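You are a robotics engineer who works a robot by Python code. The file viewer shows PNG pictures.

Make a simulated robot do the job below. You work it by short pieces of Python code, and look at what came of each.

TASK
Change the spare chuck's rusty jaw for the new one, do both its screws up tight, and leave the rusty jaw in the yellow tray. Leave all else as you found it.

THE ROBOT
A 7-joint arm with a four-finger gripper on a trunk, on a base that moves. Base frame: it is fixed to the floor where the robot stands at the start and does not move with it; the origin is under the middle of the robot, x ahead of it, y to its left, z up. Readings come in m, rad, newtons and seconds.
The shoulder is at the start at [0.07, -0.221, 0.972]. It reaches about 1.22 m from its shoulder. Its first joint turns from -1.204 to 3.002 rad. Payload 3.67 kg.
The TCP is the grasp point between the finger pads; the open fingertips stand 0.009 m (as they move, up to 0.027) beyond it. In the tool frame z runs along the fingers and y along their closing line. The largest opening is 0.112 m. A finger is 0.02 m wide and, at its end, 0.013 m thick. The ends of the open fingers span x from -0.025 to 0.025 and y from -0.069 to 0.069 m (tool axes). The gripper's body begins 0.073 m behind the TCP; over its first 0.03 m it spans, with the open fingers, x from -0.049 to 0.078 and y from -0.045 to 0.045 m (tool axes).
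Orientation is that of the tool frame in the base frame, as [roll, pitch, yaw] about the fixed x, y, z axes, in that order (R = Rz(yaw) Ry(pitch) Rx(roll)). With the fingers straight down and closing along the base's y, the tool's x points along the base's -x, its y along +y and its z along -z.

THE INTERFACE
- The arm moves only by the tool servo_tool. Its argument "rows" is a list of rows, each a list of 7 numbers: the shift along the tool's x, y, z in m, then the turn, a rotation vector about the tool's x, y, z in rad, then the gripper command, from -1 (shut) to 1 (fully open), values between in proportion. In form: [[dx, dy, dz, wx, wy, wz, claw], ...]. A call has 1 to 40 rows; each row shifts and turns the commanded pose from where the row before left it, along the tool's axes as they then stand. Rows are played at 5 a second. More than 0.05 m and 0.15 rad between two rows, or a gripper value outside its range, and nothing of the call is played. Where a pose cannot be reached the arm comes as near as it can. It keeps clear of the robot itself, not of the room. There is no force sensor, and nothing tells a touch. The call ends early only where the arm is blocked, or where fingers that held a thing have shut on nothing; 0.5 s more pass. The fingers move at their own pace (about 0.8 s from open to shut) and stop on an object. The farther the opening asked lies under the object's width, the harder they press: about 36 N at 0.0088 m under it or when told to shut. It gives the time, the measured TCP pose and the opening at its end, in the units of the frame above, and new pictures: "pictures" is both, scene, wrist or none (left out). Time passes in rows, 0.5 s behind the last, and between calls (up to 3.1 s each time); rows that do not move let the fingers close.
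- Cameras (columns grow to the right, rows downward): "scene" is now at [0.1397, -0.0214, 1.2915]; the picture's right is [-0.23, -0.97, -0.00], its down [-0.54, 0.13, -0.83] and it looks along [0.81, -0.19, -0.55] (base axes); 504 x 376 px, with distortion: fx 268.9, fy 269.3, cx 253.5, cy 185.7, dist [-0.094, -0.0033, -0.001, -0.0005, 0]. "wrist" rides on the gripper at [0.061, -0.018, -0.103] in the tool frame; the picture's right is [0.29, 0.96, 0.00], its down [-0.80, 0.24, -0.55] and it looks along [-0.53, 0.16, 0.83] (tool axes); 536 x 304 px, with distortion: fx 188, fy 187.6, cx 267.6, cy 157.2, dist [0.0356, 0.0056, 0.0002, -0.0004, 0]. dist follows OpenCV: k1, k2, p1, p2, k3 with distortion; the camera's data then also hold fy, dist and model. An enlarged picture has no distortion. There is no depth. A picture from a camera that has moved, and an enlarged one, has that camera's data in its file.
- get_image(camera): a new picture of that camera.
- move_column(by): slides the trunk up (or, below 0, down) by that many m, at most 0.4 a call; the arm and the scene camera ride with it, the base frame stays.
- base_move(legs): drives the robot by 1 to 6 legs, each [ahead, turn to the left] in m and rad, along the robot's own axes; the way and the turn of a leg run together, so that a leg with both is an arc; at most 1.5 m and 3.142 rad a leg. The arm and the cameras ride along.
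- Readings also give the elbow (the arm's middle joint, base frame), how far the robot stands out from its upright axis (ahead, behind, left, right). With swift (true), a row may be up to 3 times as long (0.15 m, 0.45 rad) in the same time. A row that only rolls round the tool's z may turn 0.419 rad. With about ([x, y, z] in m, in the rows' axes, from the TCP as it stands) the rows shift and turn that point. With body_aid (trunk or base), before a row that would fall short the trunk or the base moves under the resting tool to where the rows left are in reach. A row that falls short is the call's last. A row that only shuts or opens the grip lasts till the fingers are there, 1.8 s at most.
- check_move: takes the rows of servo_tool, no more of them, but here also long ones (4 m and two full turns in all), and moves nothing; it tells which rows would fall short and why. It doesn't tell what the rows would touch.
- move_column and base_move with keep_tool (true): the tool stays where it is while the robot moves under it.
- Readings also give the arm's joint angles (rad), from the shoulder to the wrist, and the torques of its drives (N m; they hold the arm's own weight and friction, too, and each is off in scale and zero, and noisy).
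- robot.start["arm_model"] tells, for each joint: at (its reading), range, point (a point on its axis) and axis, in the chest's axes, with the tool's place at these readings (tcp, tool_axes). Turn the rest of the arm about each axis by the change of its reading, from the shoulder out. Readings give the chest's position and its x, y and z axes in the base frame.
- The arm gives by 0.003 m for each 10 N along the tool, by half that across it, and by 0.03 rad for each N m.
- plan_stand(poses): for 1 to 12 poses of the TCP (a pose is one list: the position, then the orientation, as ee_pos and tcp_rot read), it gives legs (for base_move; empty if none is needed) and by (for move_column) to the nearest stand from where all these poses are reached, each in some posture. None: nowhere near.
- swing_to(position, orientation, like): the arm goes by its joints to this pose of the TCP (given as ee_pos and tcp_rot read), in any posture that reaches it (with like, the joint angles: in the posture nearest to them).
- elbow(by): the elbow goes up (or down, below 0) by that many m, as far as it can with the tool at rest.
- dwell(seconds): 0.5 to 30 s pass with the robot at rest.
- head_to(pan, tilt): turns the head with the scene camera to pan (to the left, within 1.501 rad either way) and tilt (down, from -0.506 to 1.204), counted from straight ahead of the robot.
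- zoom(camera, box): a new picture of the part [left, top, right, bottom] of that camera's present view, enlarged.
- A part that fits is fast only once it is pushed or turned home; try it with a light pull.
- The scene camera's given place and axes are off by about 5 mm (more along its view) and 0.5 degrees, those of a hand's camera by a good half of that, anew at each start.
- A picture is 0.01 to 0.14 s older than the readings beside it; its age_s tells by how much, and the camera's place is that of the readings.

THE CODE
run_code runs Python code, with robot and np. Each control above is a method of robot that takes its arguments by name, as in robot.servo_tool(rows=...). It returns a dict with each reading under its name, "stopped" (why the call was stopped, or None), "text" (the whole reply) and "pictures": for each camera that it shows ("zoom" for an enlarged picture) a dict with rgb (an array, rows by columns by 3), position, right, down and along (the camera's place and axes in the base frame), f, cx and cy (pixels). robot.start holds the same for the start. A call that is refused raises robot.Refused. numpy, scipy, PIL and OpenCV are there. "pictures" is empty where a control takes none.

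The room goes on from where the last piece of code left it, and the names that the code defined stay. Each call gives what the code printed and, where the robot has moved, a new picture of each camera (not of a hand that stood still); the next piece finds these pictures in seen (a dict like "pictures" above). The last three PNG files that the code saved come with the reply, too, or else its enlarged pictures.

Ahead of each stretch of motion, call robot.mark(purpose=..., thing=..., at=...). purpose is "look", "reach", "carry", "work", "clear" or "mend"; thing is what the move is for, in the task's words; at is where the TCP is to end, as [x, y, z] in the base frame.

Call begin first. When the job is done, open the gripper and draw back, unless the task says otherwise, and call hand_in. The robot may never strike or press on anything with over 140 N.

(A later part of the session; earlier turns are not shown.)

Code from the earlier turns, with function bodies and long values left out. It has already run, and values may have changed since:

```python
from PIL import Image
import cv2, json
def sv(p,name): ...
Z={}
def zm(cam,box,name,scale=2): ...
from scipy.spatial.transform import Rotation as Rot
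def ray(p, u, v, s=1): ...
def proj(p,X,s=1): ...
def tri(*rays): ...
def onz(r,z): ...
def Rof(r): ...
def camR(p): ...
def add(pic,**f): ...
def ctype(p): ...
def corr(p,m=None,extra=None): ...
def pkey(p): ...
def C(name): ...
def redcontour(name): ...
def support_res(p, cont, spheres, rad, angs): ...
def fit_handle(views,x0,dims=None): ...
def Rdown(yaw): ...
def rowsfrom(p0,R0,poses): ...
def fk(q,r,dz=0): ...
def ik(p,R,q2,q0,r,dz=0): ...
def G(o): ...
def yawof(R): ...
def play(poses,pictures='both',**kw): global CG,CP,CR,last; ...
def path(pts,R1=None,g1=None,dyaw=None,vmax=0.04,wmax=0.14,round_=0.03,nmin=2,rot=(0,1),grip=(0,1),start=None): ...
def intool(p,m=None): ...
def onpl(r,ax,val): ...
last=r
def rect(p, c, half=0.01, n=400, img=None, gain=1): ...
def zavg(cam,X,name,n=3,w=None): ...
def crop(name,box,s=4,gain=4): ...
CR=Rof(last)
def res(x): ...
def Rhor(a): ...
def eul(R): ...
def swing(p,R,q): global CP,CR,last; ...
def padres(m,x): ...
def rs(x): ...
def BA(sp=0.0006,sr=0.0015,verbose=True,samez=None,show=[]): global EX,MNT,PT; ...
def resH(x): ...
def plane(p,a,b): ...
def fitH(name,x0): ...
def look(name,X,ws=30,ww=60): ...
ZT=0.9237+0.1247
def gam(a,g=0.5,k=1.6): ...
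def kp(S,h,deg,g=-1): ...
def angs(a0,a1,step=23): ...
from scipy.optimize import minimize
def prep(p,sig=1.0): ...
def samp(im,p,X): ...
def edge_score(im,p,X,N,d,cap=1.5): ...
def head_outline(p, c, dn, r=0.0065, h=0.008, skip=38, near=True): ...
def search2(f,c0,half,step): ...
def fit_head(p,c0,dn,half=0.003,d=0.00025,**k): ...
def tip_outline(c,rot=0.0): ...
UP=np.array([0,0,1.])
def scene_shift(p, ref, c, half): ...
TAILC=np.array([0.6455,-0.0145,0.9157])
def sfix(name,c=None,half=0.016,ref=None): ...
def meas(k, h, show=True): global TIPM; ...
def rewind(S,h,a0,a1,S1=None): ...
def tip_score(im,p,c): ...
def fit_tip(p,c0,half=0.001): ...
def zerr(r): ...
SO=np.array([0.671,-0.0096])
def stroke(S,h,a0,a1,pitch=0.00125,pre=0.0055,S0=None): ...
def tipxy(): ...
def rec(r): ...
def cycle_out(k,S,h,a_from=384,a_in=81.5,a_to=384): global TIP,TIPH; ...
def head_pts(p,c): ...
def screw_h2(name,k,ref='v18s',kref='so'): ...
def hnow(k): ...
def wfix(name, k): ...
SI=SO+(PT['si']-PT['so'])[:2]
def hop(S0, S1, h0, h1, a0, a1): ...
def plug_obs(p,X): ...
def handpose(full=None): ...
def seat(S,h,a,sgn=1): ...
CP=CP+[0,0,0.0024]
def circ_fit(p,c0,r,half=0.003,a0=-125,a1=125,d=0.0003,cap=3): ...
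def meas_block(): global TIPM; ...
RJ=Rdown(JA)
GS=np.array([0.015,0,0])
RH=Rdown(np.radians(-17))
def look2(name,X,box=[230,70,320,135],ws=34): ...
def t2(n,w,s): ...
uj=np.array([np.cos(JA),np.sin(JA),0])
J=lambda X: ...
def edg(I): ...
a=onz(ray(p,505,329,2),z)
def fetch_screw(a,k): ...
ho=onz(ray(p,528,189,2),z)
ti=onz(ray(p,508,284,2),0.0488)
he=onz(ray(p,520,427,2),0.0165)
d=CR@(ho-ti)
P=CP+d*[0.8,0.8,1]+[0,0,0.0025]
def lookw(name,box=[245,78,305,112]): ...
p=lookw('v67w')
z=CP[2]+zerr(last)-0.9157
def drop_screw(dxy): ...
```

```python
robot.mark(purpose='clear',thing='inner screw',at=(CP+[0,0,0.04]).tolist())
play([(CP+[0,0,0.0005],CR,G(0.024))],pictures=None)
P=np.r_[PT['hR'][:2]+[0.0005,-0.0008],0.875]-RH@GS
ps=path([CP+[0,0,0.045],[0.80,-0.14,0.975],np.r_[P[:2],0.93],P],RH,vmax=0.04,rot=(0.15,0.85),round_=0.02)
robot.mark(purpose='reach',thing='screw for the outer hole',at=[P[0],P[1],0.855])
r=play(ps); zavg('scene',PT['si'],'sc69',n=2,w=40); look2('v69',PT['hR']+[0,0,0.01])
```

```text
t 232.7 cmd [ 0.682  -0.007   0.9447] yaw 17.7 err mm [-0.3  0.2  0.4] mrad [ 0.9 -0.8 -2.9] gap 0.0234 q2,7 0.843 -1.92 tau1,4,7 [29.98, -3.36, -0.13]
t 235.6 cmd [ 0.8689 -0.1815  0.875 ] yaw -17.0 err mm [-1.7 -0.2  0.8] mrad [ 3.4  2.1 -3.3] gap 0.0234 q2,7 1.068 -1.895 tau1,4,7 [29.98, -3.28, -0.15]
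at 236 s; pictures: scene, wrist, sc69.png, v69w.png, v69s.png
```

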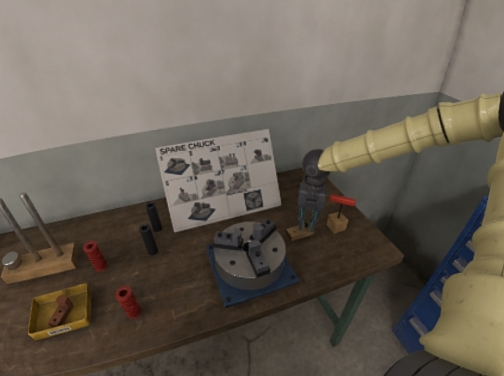

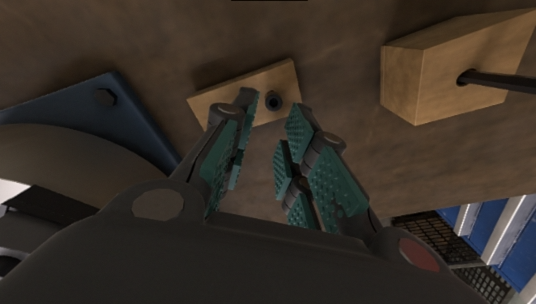

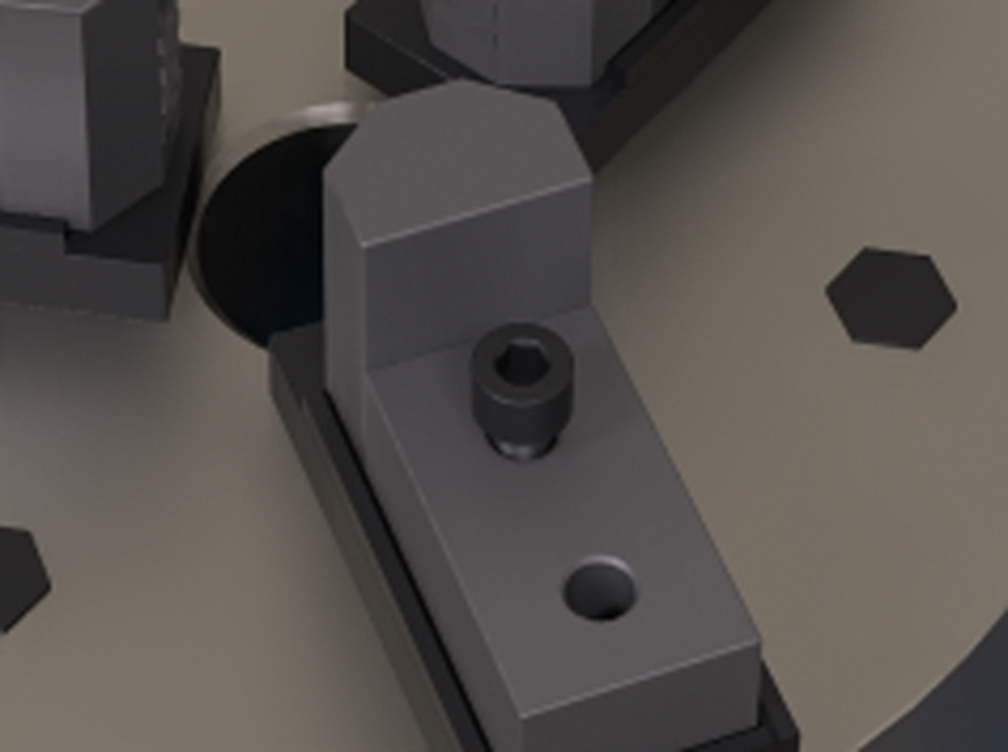

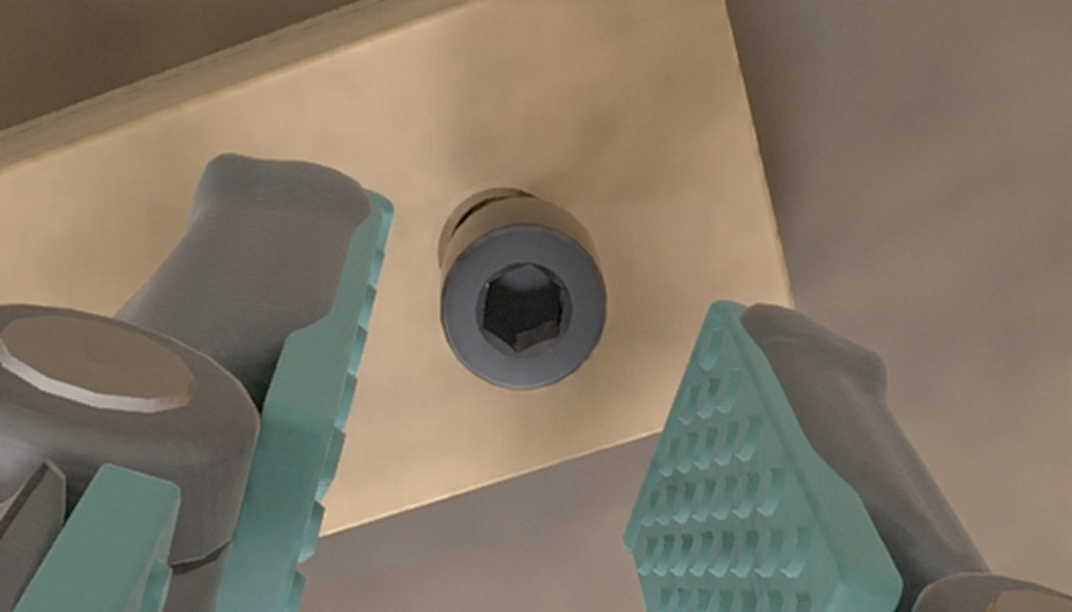

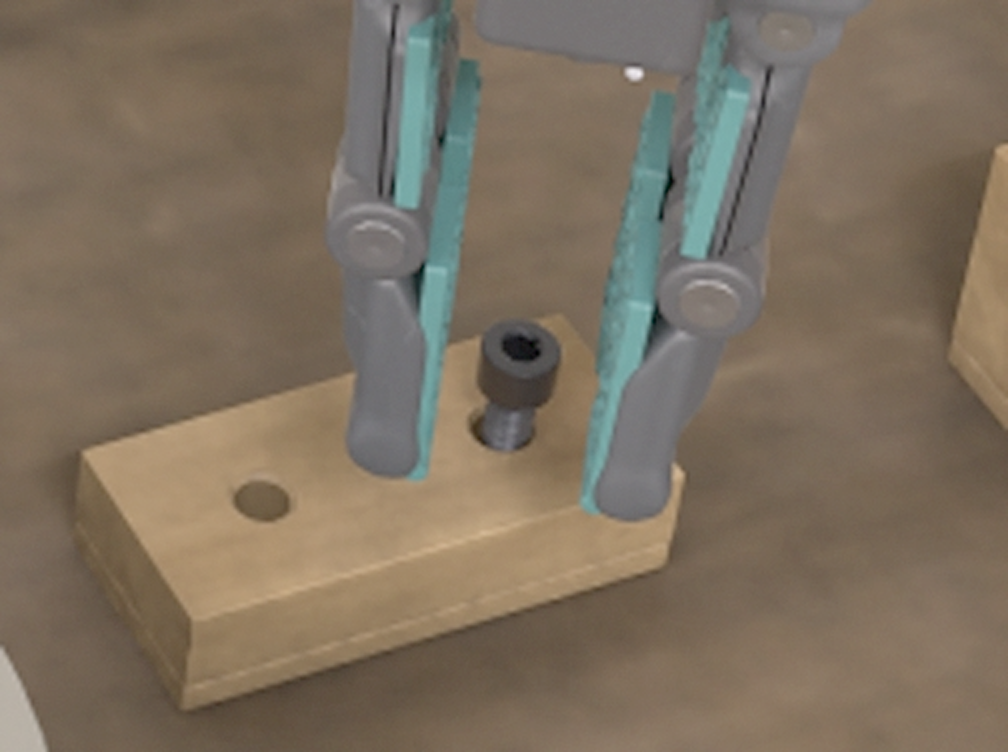

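```python
p=intool(Z['v69w']); z=CP[2]+zerr(last)-0.8385; a=onz(ray(p,524,306,2),z); b=onz(ray(p,501,249,2),z+0.017); print(a,b)
a=np.array([a[0],(a[1]+b[1])/2,0])
P=CP+CR@np.r_[(a-GS)[:2]*0.8,0]; P[2]=0.8555
r=play(path([P],vmax=0.008)+[(P,CR,G(0.021)),(P,CR,-1)],pictures='wrist')
q=zm('wrist',[230,70,320,135],'wg'); hd,sc=circ_fit(intool(q),[0.015,0,0.0165],0.00375,a0=-180,a1=180,cap=1); print('head',hd,sc)
if 0.011<r['finger_gap']<0.015:
    Q=np.r_[PT['so'][:2],0.9157+0.006]-RJ@np.array([hd[0],0,0.0488])+uj*0.0008
    ps=[(P+[0,0,z],CR,-1) for z in (0.003,0.009,0.02)]
    ps+=path([P+[0,0,0.085],[0.78,-0.145,0.985],np.r_[Q[:2]+[-0.001,-0.008],0.99],Q],RJ,vmax=0.03,rot=(0.15,0.85),start=ps[-1],round_=0.025)
    robot.mark(purpose='carry',thing='screw to the new jaw',at=[Q[0],Q[1],0.946])
    r=play(ps); lookw('v70w',[230,70,320,135])
```

```text
[0.0177 0.0003 0.0372] [ 0.017  -0.001   0.0542]
t 237.6 cmd [ 0.871  -0.1819  0.8555] yaw -17.0 err mm [ 0.1  0.1 -0.1] mrad [ 5.3  1.5 -3.3] gap 0.013 q2,7 1.058 -1.897 tau1,4,7 [31.05, -3.48, -0.18]
head [ 0.0147 -0.0002  0.0165] 0.8858314198429752
t 241.6 cmd [ 0.6571 -0.0143  0.9705] yaw 17.7 err mm [-0.5  0.1  0. ] mrad [-0.   2.1 -2.9] gap 0.013 q2,7 0.867 -1.906 tau1,4,7 [27.3, -3.65, -0.23]
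at 242 s; pictures: scene, wrist, wg.png, v70w.png
```

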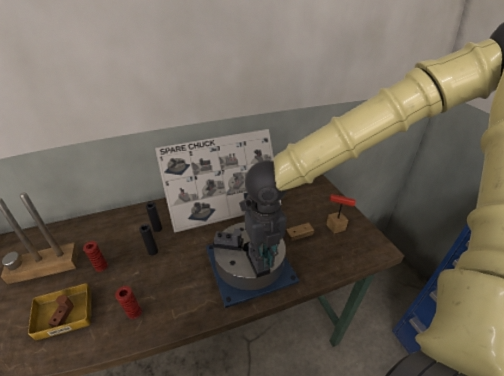

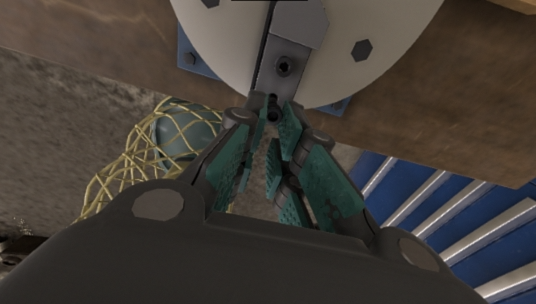

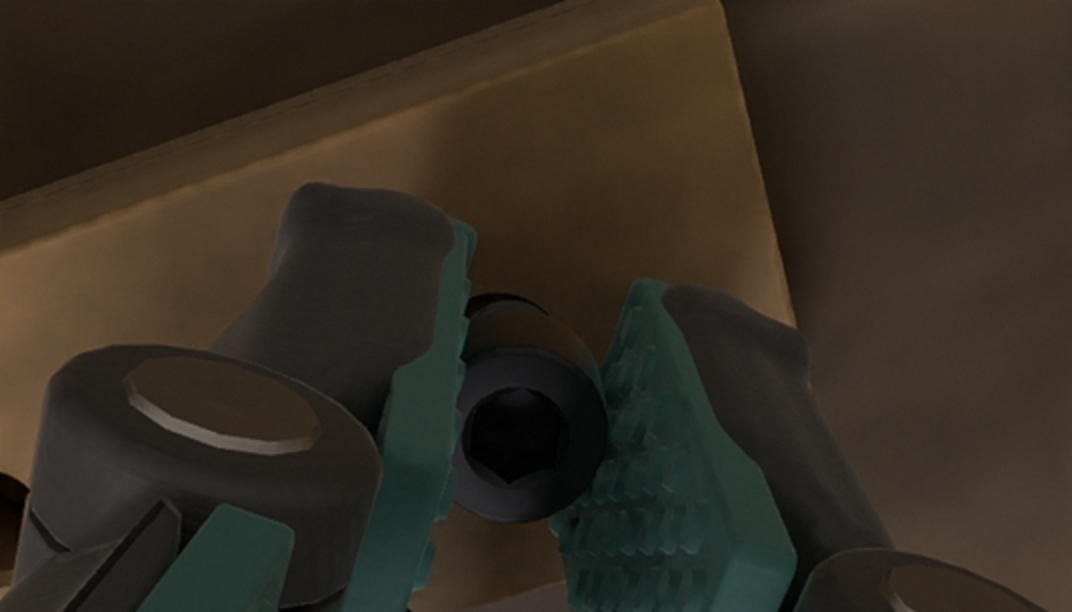

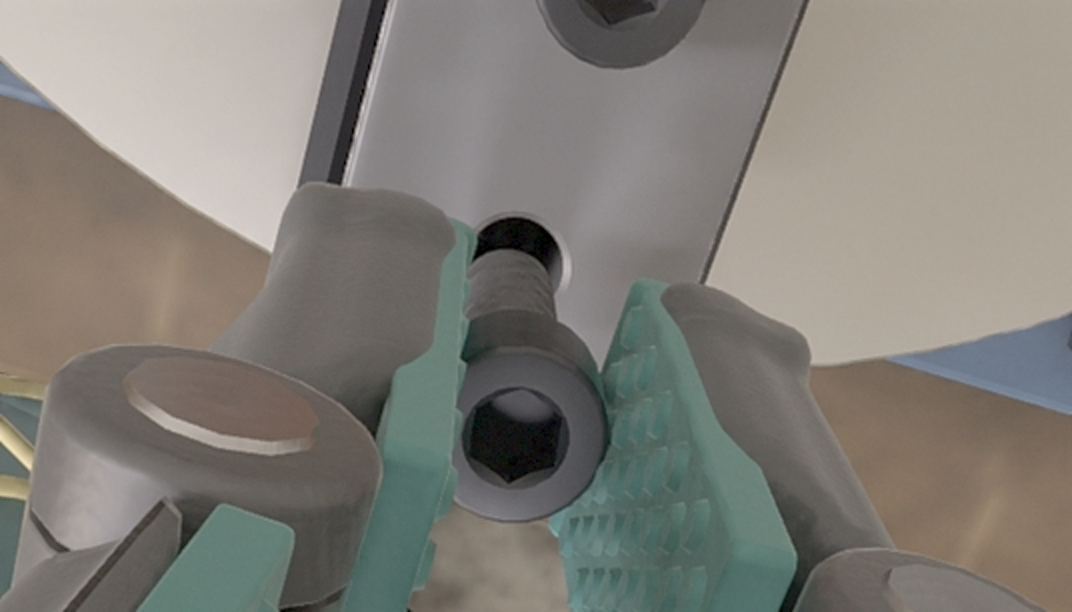

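```python
p=intool(Z['v70w']); z=CP[2]+zerr(last)-0.9157
ho=onz(ray(p,515,267,2),z); ti=onz(ray(p,507,294,2),0.0488); print(ho,ti)
d=(ho-ti)[:2]*0.8
P=CP+CR@np.r_[d,0]; z0=0.9157+0.0488
r=play([(np.r_[P[:2],z0+z],CR,-1) for z in (0.004,0.0015,-0.0005,-0.0025,-0.005)],pictures='wrist'); e=zerr(r); print(e)
if e<0.0025:
    r=play([(np.r_[P[:2],z],CR,-1) for z in (0.956,0.952,0.9485,0.9462,0.9442)],pictures='wrist'); print('TCP z',CP[2]+zerr(r))
lookw('v71w',[215,55,345,135])
```

```text
[0.0155 0.0007 0.0558] [0.015  0.     0.0488]
t 243.0 cmd [ 0.6576 -0.0148  0.9595] yaw 17.7 err mm [-1.4 -0.   1.4] mrad [-0.   2.1 -2.9] gap 0.013 q2,7 0.864 -1.894 tau1,4,7 [28.25, -3.64, -0.13]
0.0007160138504269664
t 244.3 cmd [ 0.6576 -0.0148  0.9442] yaw 17.7 err mm [0.3 1.1 1.1] mrad [-0.   2.1 -2.9] gap 0.013 q2,7 0.853 -1.876 tau1,4,7 [26.81, -3.25, -0.25]
TCP z 0.945166013850427
at 244 s; pictures: scene, wrist, v71w.png
```

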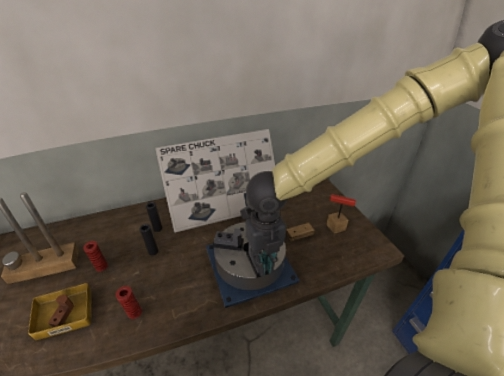

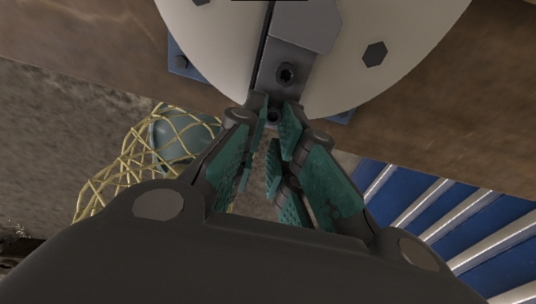

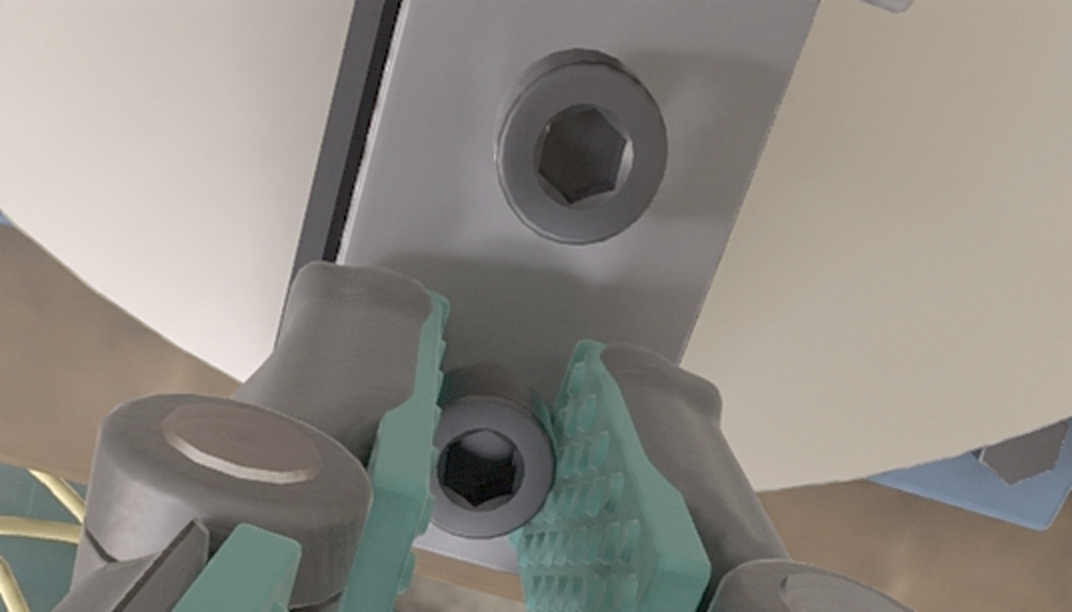

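```python
robot.mark(purpose='clear',thing='outer screw',at=(CP+[0,0,0.04]).tolist())
r=play([(CP+[0,0,0.0005],CR,G(0.024))],pictures='wrist')
ps_=[robot.zoom(camera='wrist',box=[215,55,345,135])['pictures']['zoom'] for _ in range(3)]; q=dict(ps_[0]); q['rgb']=np.mean([a['rgb'] for a in ps_],0).round().astype(np.uint8); Z['v72w']=q
p=intool(q)
def hex_fit(p,c0):
    im=prep(p,0.8)
    def f(x):
        c=np.array(c0)+[x[0]/1e3,x[1]/1e3,0.0007]; X=[];N=[]
        for k in range(6):
            a=np.radians(x[2]+30+60*k); n=np.array([np.cos(a),np.sin(a),0]); t=np.array([-n[1],n[0],0])
            for s in np.linspace(-0.0013,0.0013,7): X.append(c+n*0.00308+t*s);N.append(n)
        return edge_score(im,p,np.array(X),np.array(N),0.00012,cap=1.0)
    a0=max(np.arange(-30,30,2),key=lambda a:f([0,0,a])); s=minimize(lambda x:-f(x),[0,0,a0],method='Nelder-Mead',options=dict(initial_simplex=[[0,0,a0],[.1,0,a0],[0,.1,a0],[0,0,a0+1.5]])); return np.round(s.x,2),round(-s.fun,2)
cs=[circ_fit(p,[x,0,0.0165],0.00375,a0=-180,a1=180,cap=1,d=0.00015)[0] for x in (0.0147,0.0407)]
for c in cs: print(c,hex_fit(p,c))
print(np.degrees(yawof(Rof(r))),handpose(r['pictures']['wrist']))
RIM=np.hstack([gam(rect(p,c,0.007,420)) for c in cs])
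R1=Rdown(np.radians(335)); P=np.r_[PT['kh'][:2]+[0.001,0.001],0.975]
ps=path([CP+[0,0,0.045],[0.85,-0.25,0.995],P],R1,1.0,vmax=0.04,rot=(0.15,0.85),grip=(0.15,0.8),round_=0.02)
robot.mark(purpose='reach',thing='hex key',at=[P[0],P[1],0.93])
r=play(ps); zm('wrist',[170,50,370,164],'w73'); x,e=fitH('w73',[0,0,0.05,np.pi/2,0]); print(x,e,x[3]-np.pi/2)
zavg('scene',PT['si'],'sc73',n=2,w=40); Image.fromarray(RIM).save('r.png')
```

```text
t 244.8 cmd [ 0.6576 -0.0148  0.9447] yaw 17.7 err mm [ 0.4 -0.5  0.7] mrad [ 2.5  0.8 -2.9] gap 0.0237 q2,7 0.857 -1.88 tau1,4,7 [28.21, -2.33, -0.19]
[ 0.0145 -0.0018  0.0165] (array([ -0.12,  -0.02, -10.44]), np.float64(0.89))
[ 0.0406 -0.0018  0.0165] (array([-0.01, -0.04, -2.84]), np.float64(0.84))
17.53250853100319 None
t 248.2 cmd [ 0.9009 -0.3026  0.975 ] yaw -25.0 err mm [-2.1 -0.8  0.8] mrad [ 1.   0.7 -3.7] gap 0.1119 q2,7 1.201 -2.019 tau1,4,7 [23.89, -4.46, -0.11]
[ 0.0029 -0.0032  0.0498  1.5735  0.0121] 0.4256894361760669 0.00274669986667031
at 248 s; pictures: scene, wrist, w73.png, sc73.png, r.png
```

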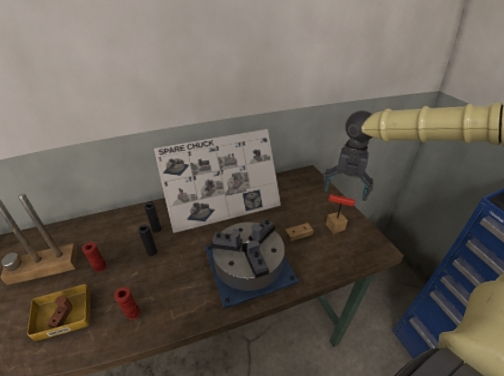

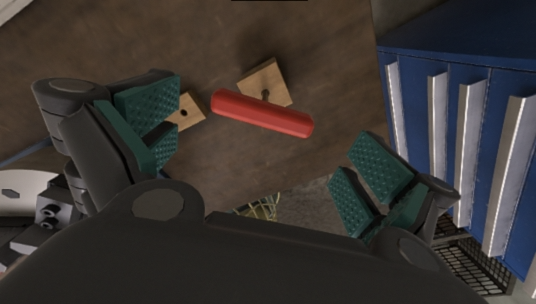

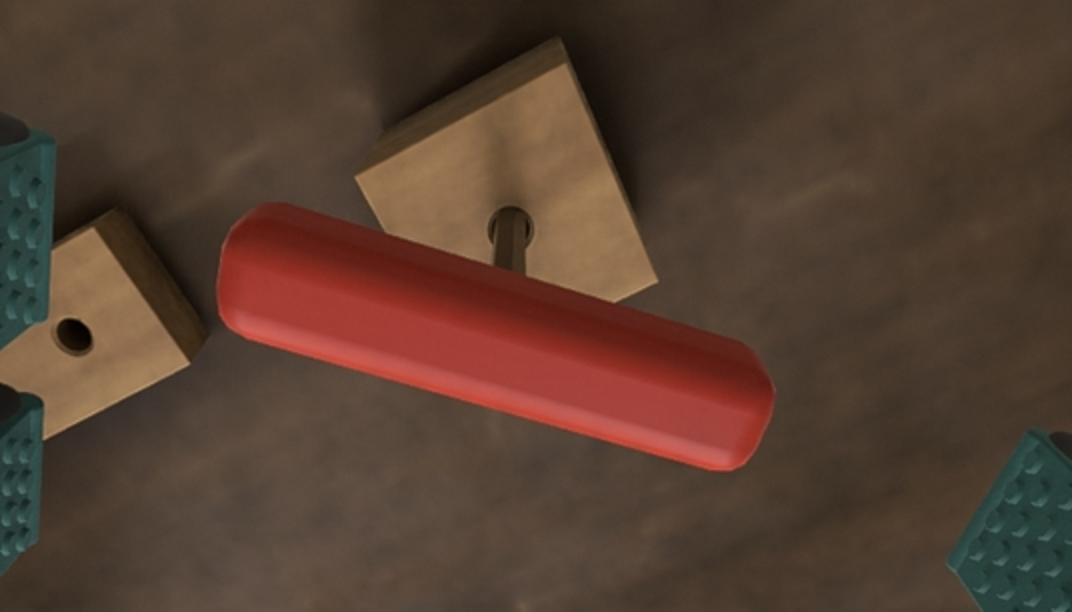

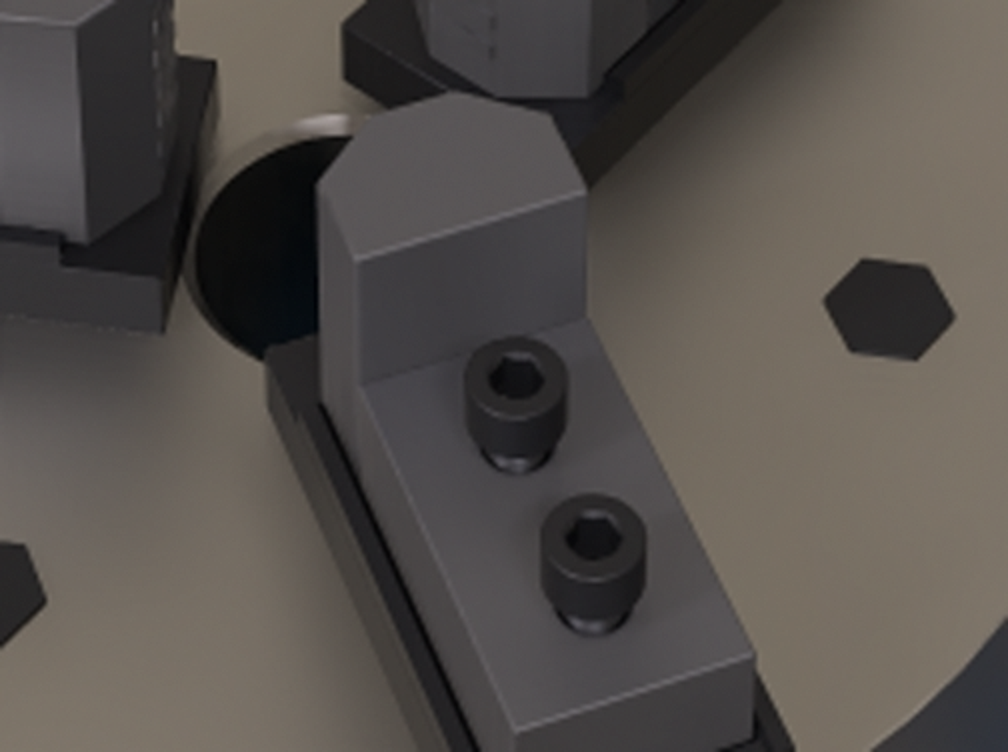

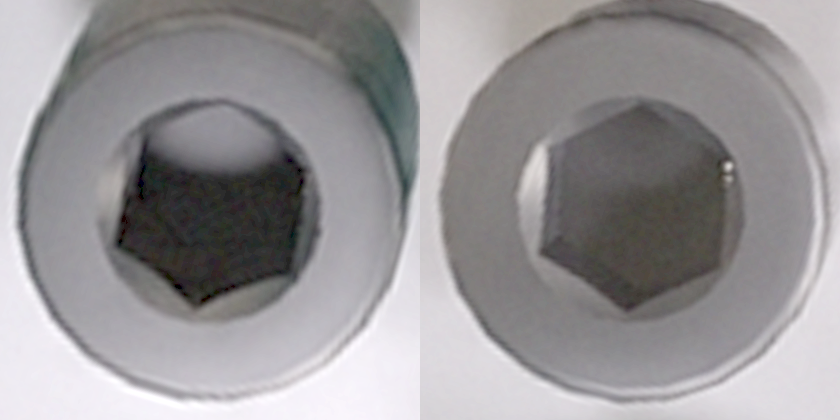

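```python
P=CP+CR@[x[0]*0.75,x[1]*0.75,0]; P[2]=0.9295
r=play(path([P],g1=G(0.1),vmax=0.016),pictures='wrist'); zm('wrist',[170,70,380,200],'w74'); x,e=fitH('w74',[0,0,0.005,np.pi/2,0]); print(x,e,x[3]-np.pi/2)
```

```text
t 249.9 cmd [ 0.9038 -0.3013  0.9295] yaw -25.0 err mm [-0.2 -1.  -1. ] mrad [-0.7  4.7 -2.7] gap 0.0999 q2,7 1.218 -2.019 tau1,4,7 [24.49, -4.52, -0.17]
[0.0014 0.0004 0.0045 1.5758 0.0026] 1.331874062788761 0.005016551747308418
at 250 s; pictures: scene, wrist, w74.png
```

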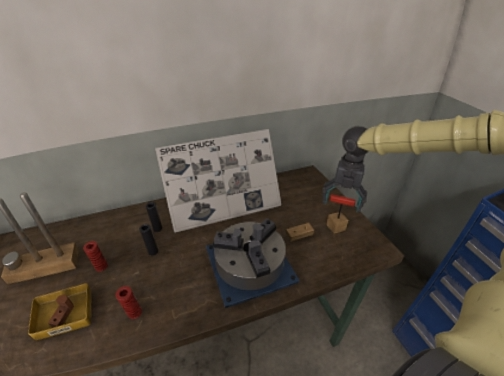

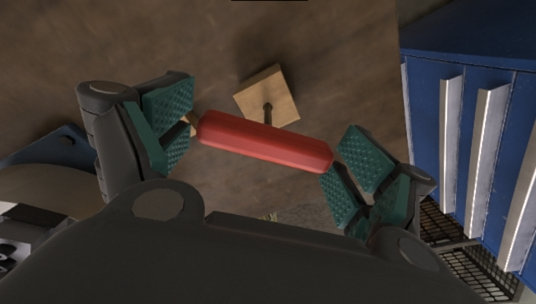

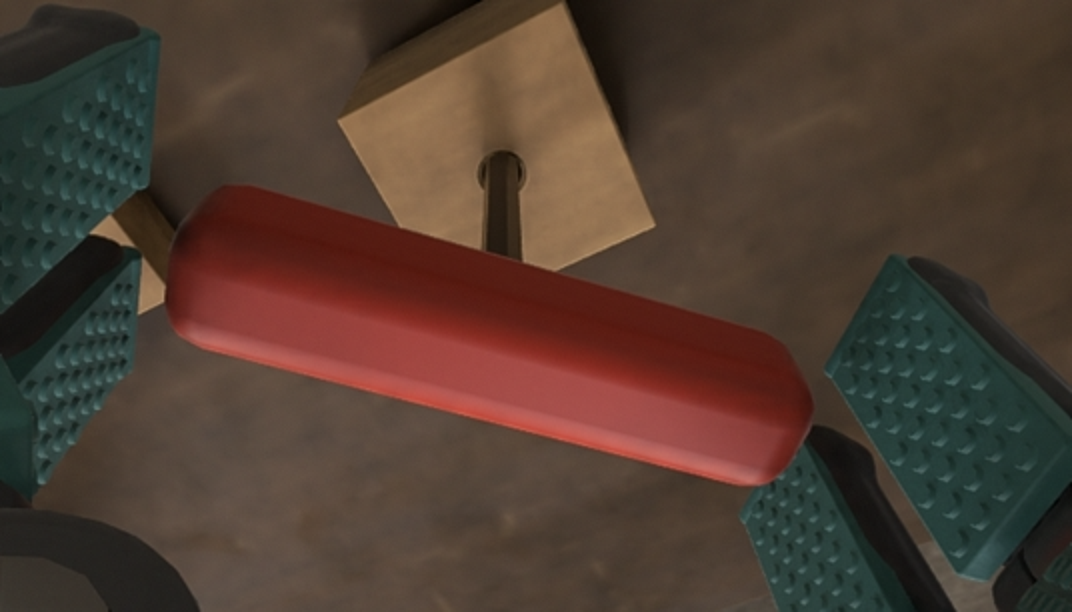

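```python
p=lookw('w75',[245,88,295,116]); z=CP[2]+zerr(last)-0.8495
print(circ_fit(p,[0,0,z+0.001],0.00405,d=0.00015,cap=1),fit_tip(p,[0,0,z+0.001],0.003)); print(proj(p,[[0,0,z],[0.001,0,z]],2))
```

```text
(array([0.0004, 0.0007, 0.0803]), np.float64(0.9525739140437095)) (array([-0.0026,  0.0023,  0.0803]), np.float64(0.4691584298457362))
[[464.3353 404.5745]
 [470.5779 383.8329]]
at 250 s; pictures: w75.png
```

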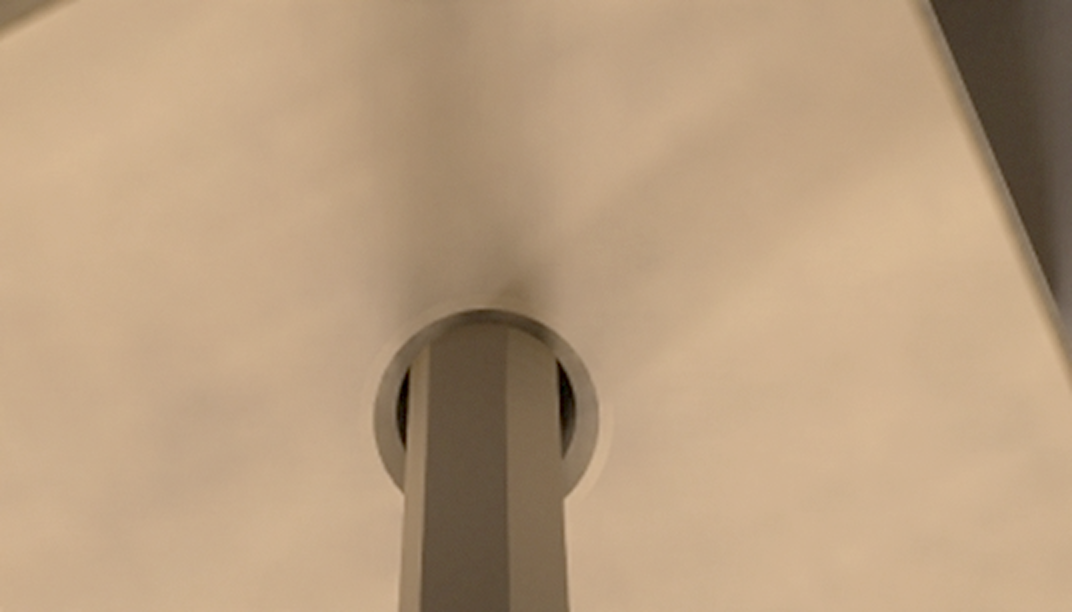

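```python
R0=CR.copy(); R1=CR@Rot.from_rotvec([0,-0.008,0.004]).as_matrix(); P=CP+CR@[0.0012,0.0004,0]
r=play([(P,R1,G(0.094)),(P,R1,G(0.09)),(P,R1,-1)],pictures='wrist')
if 0.08<r['finger_gap']<0.087:
    TIP=np.array([0,0.0002,0.1247]); SIe=SI-[0.0012,0.0008]; SOe=SO-[0.0012,0.0008]
    Q,RQ,_=kp(SIe,0.0048+0.003,381.5)
    ps=[(P+[0,0,z],R0,-1) for z in (0.005,0.015,0.03,0.05)]
    ps+=path([P+[0,0,0.10],[0.80,-0.17,1.075],np.r_[Q[:2]+[0.003,-0.008],1.085],Q],RQ,vmax=0.03,rot=(0.05,0.85),start=ps[-1],round_=0.02)
    robot.mark(purpose='carry',thing='hex key to the inner screw',at=Q.tolist())
    r=play(ps,pictures='wrist')
    if not r['stopped']:
        zm('wrist',[170,70,380,200],'w76'); d=meas('si',0.0048)
```

```text
t 251.3 cmd [ 0.9047 -0.3022  0.9295] yaw -25.2 err mm [-0.9 -1.2  0.7] mrad [ 1.1 -3.8 -0.7] gap 0.0844 q2,7 1.218 -2.025 tau1,4,7 [22.41, -3.71, -0.23]
t 256.3 cmd [ 0.6946 -0.0023  1.0562] yaw 21.5 err mm [0.5 1.  1. ] mrad [-1.1  3.9 -7.2] gap 0.0844 q2,7 0.583 -2.332 tau1,4,7 [27.32, -9.14, -0.26]
v45 tip [-2.1   1.63] 0.43 socket [1.55 0.05] 0.91 socket-tip (base) mm [ 2.82  2.79 -4.29] screw h (array([ 5.34, -0.53]), np.float64(0.61))
at 256 s; pictures: scene, wrist, w76.png, m.png
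```

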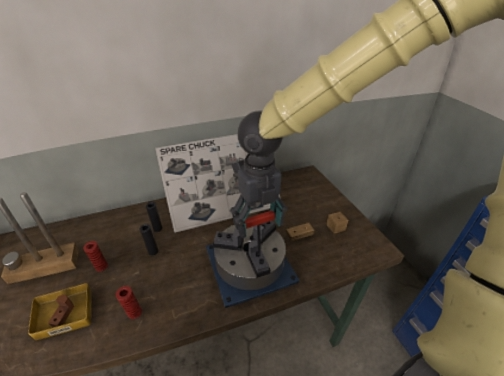

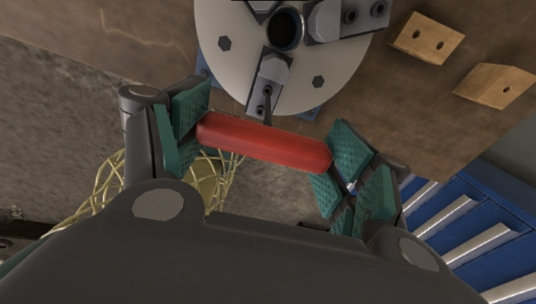

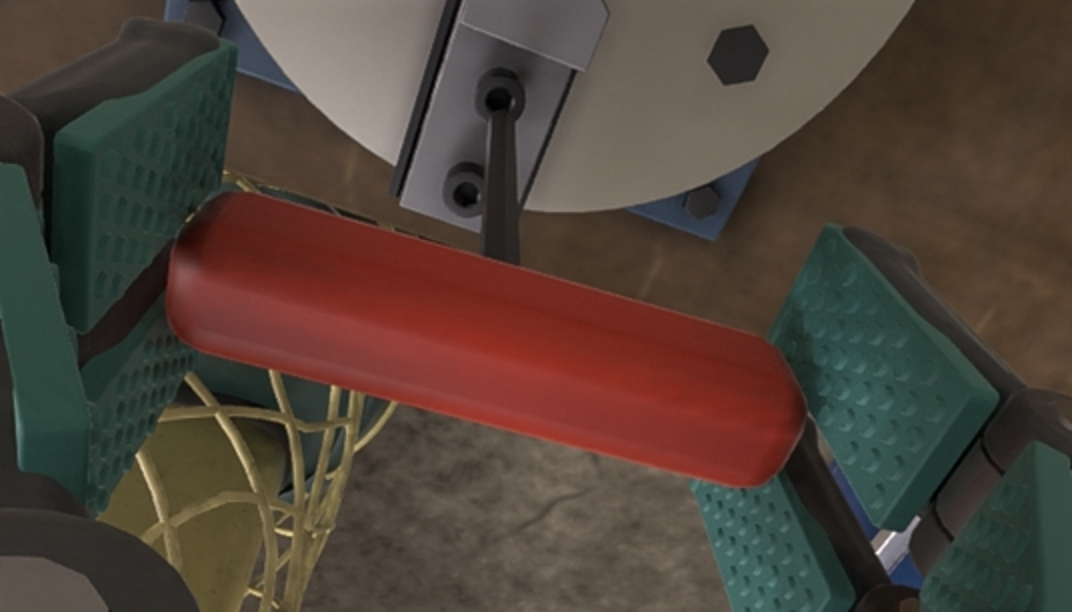

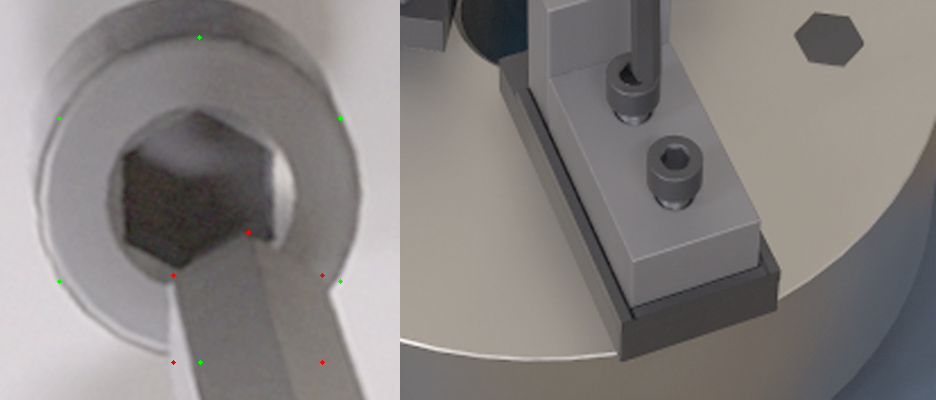

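```python
SREF=corr(Z['v45s']); TREF='v45s'
def sfix(name,c=None,half=0.016,ref=None):
    p=corr(Z[name]); c=TAILC
    A=rect(SREF,c,0.016,160).astype(np.float32).mean(2); B=rect(p,c,0.024,240).astype(np.float32).mean(2)
    m=cv2.matchTemplate(B,A,cv2.TM_CCOEFF_NORMED); j,i=cv2.minMaxLoc(m)[3]; p['position']=p['position']-np.array([40-i,40-j,0])*0.0002
    d,cc=scene_shift(p,SREF,c,0.016); p['position']=p['position']-d; return p
# put the reference itself on the jaw's known corners
q=SREF; print(proj(q,[PT['r1'],PT['r2']]))
Image.fromarray(cv2.resize(gam(q['rgb'],0.6,1.1),None,fx=2,fy=2,interpolation=cv2.INTER_CUBIC)).save('r.png')
def kp(S,h,deg,g=-1):
    a=TIP-[0,0,0.005]; a=a/np.linalg.norm(a); R=Rdown(np.radians(deg))@Rot.from_rotvec(np.cross(a,UP)*KTILT).as_matrix()
    return (np.r_[S,0.9237+h]-R@TIP,R,g)
KTILT=1.0
TIP=TIPM.copy(); S=tipxy()+d[:2]*0.9; print(S,SI)
r=play([kp(tipxy()+d[:2]*0.5,0.0048+0.003,21.5),kp(S,0.0048+0.0025,21.5),kp(S,0.0048+0.001,21.5)],pictures='wrist'); d=meas('si',0.0048)
```

```text
[[218.2371 243.0968]
 [337.4656 205.4643]]
[ 0.6958 -0.0021] [ 0.6958 -0.0017]
t 257.0 cmd [ 0.6957 -0.0022  1.0542] yaw 21.5 err mm [-1.5  0.4  0.3] mrad [-4.5 -2.2 -7.2] gap 0.0844 q2,7 0.585 -2.32 tau1,4,7 [26.82, -8.65, -0.18]
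v46 tip [-0.38  1.22] 0.42 socket [-1.64  1.21] 0.91 socket-tip (base) mm [-1.16 -0.42 -1.6 ] screw h (array([ 5.23, -0.57]), np.float64(0.74))
at 257 s; pictures: scene, wrist, r.png, m.png
```

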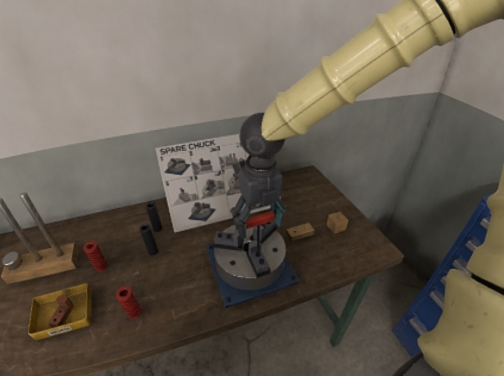

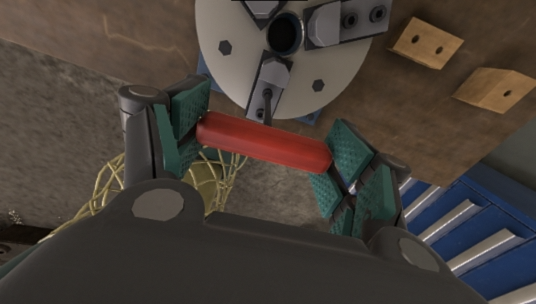

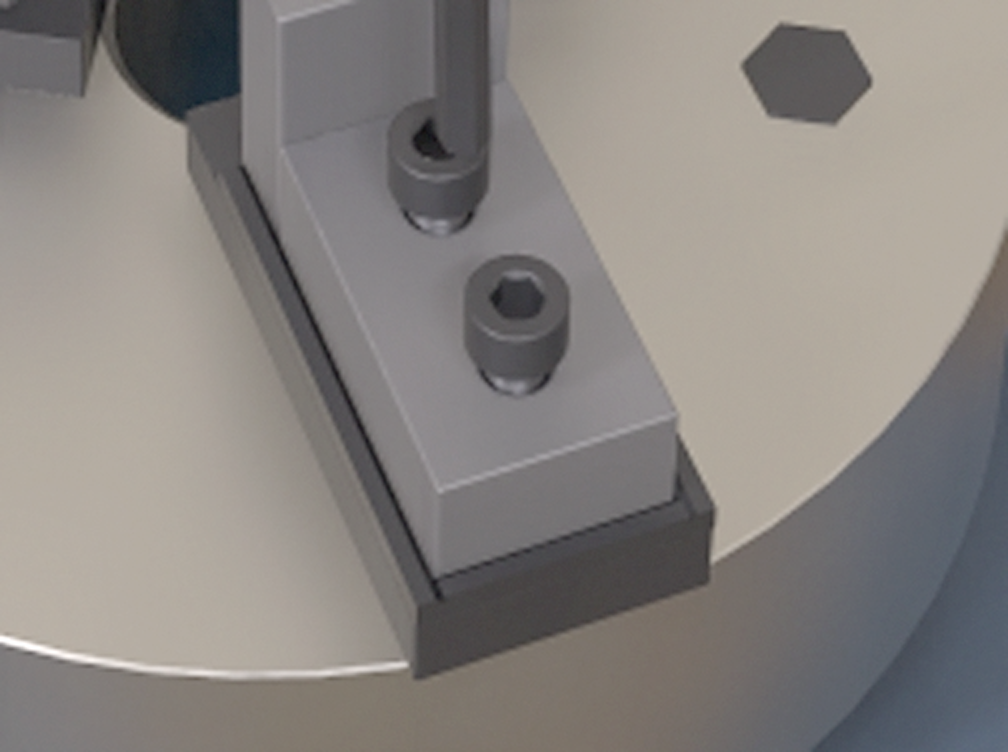

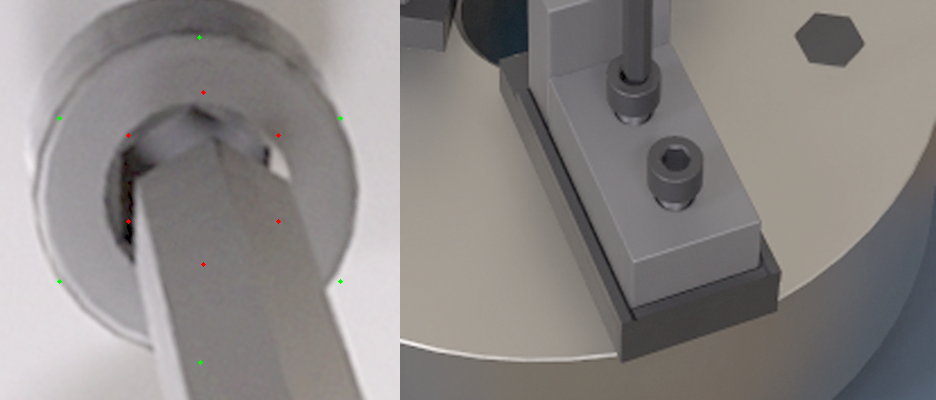

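```python
def fit_tip(p,c0,half=0.003,dbg=False):
    im=prep(p,1.2); e1=np.array([0.96,-0.28,0]); e2=np.array([0.28,0.96,0]); c0=np.array([0,0,0.1247])
    def side(c):
        X,N=tip_outline(c); m=np.r_[26:36,38:48]; return edge_score(im,p,X[m],N[m],0.0002,cap=2)
    ls=np.arange(-0.003,0.003,0.00004); ss=np.arange(-0.0065,0.004,0.00005)
    l=max(ls,key=lambda l:side(c0+e2*l-e1*0.001))
    def front(c):
        X,N=tip_outline(c); D=samp(im,p,X[:24]+N[:24]*0.00018)-samp(im,p,X[:24]-N[:24]*0.00018); return np.tanh(np.linalg.norm(D,axis=1)[2:22]/0.6).mean()
    E=np.array([front(c0+e2*l+e1*s) for s in ss]); base=np.median(E[:25]); thr=base+0.42*(E.max()-base)
    i=next(i for i in range(3,len(E)-3) if E[i]>thr and E[i]==E[max(0,i-6):i+7].max())
    l=max(ls[abs(ls-l)<0.0005],key=lambda l:side(c0+e2*l+e1*ss[i]))
    return c0+e2*l+e1*ss[i],E[i]
for n in('v17','v18','v24','v27','v33','v37','v41','v45','v46'): print(n,fit_tip(intool(Z[n+'w']),None))
# screw height from the scene picture: reference is the loose outer screw
def screw_h2(name,k,ref='v45s'):
    p=sfix(name);q=SREF; c=PT['so']+UP*0.0048; O,t=head_pts(q,c); T=samp(prep(q,0.8),q,c+O); T=T-T.mean(0); im=prep(p,0.8)
    def f(x):
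        S_=samp(im,p,PT[k]+O+UP*x[0]/1e3+t*x[1]/1e3); S_=S_-S_.mean(0); return -(S_*T).sum()/np.sqrt((S_**2).sum()*(T**2).sum())
    h0=min(np.arange(-1,9,0.3),key=lambda h:f([h,0])); s=minimize(f,[h0,0.01],method='Nelder-Mead',options=dict(initial_simplex=[[h0,0],[h0+.2,0],[h0,.2]])); return np.round(s.x,2),round(-s.fun,2)
screw_h=screw_h2
SREF=corr(Z['v45s']); dd=np.mean([onz(ray(SREF,*uv,2),0.9157)-PT[k] for k,uv in(('r1',(440,491)),('r2',(678,414)))],0); print(dd); SREF['position']=SREF['position']-dd
print(onz(ray(SREF,517,295,2),0.9285)-PT['so'])
for n in('v45s','v46s'): print(screw_h2(n,'so'),screw_h2(n,'si'))
```

```text
v17 (array([0.0007, 0.0001, 0.1247]), np.float64(0.9645433556885648))
v18 (array([0.0008, 0.0002, 0.1247]), np.float64(0.7718335918679005))
v24 (array([-0.0006,  0.0003,  0.1247]), np.float64(0.9810041036063808))
v27 (array([-0.0008,  0.0003,  0.1247]), np.float64(0.9021551511048935))
v33 (array([-0.0007,  0.    ,  0.1247]), np.float64(0.9474798434365954))
v37 (array([ 0.0009, -0.0002,  0.1247]), np.float64(0.9218313032045229))
v41 (array([ 0.0017, -0.0002,  0.1247]), np.float64(0.9956029573849884))
v45 (array([-0.0022,  0.0016,  0.1247]), np.float64(0.7869987050440723))
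v46 (array([-0.0021,  0.0016,  0.1247]), np.float64(0.7408118512318564))
[-0.0005 -0.0003 -0.    ]
[0.0006 0.0001 0.0048]
(array([4.8, 0. ]), np.float64(1.0)) (array([4.8 , 0.02]), np.float64(0.86))
(array([ 4.7 , -0.03]), np.float64(1.0)) (array([ 4.65, -0.11]), np.float64(0.98))
at 257 s; pictures: none, as the robot has not moved
```

```python
robot.mark(purpose='work',thing='inner screw of the new jaw',at=[SI[0],SI[1],ZT])
S=tipxy()+[0.0003,0.0008]
ok=seat(S,0.0048,382.3,sgn=-1); d=meas('si',0.0048)
```

```text
t 258.9 cmd [ 0.696  -0.0014  1.048 ] yaw 17.3 err mm [-0.2 -0.6  0.9] mrad [ 2.3 -0.8 -3.8] gap 0.0844 q2,7 0.569 -2.26 tau1,4,7 [26.14, -8.85, -0.12]
z err 1.0 plug depth 2.7
v47 tip [-3.09  1.9 ] 0.97 socket [-2.27  1.71] 0.93 socket-tip (base) mm [0.67 0.34 4.18] screw h (array([ 4.71, -0.11]), np.float64(0.98))
at 259 s; pictures: scene, wrist, m.png
```

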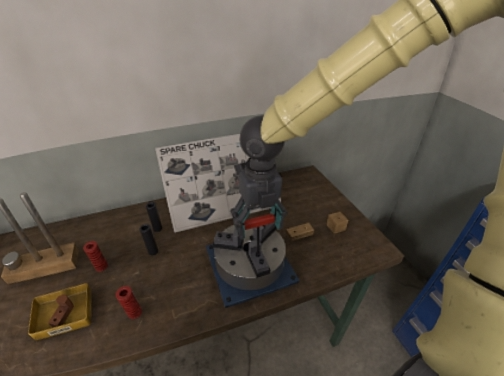

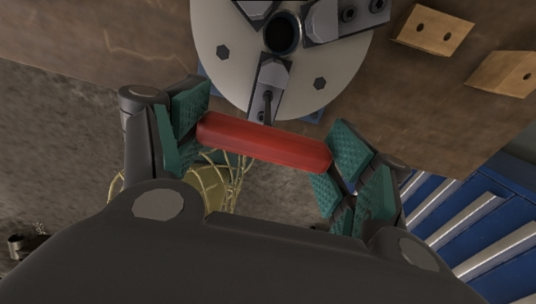

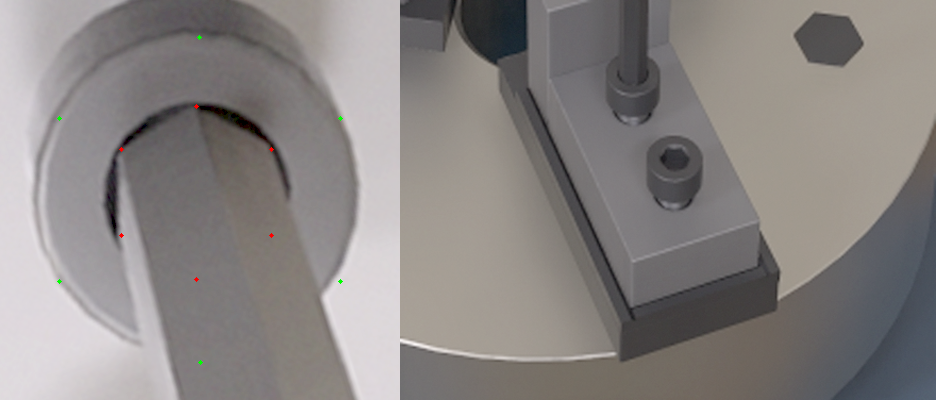

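```python
print(last["joints allow a turn about the tool's z of"])
def stroke_in(S,h,a0,a1,S0,pre=0.0058,step=23):
    A=angs(a0,a1,step)
    return [kp(S+(S0-S)*max(0,1-(i+1)/10),h-pre+0.00125*(a-a0)/360,a) for i,a in enumerate(A)]
def reach_ok(ps):
    c=robot.check_move(rows=rowsfrom(CP,CR,ps))['text']
    if not c.startswith('every'): print(c[:150])
    return c.startswith('every')
for a1 in (80,90,100,110,125,140):
    ps=stroke_in(SI,0.0048,377.3,a1,tipxy())
    if reach_ok(ps): break
print(a1)
try:
    r=play(ps,pictures='wrist'); d=meas('si',0.0038); print(last["joints allow a turn about the tool's z of"])
except robot.Refused as e: print(e)
```

```text
[4.014, -0.873]
80
t 262.3 cmd [ 0.6959 -0.0018  1.0464] yaw 80.0 err mm [-0.8 -0.4  1.4] mrad [ -2.5 -10.8 -13.3] gap 0.0844 q2,7 -0.258 1.459 tau1,4,7 [27.46, -9.9, -0.13]
v48 tip [-2.75  1.3 ] 1.0 socket [-1.88  1.09] 0.84 socket-tip (base) mm [-0.05  0.81  4.25] screw h (array([ 3.67, -0.07]), np.float64(0.98))
[0.0, -6.109]
at 262 s; pictures: scene, wrist, m.png
```

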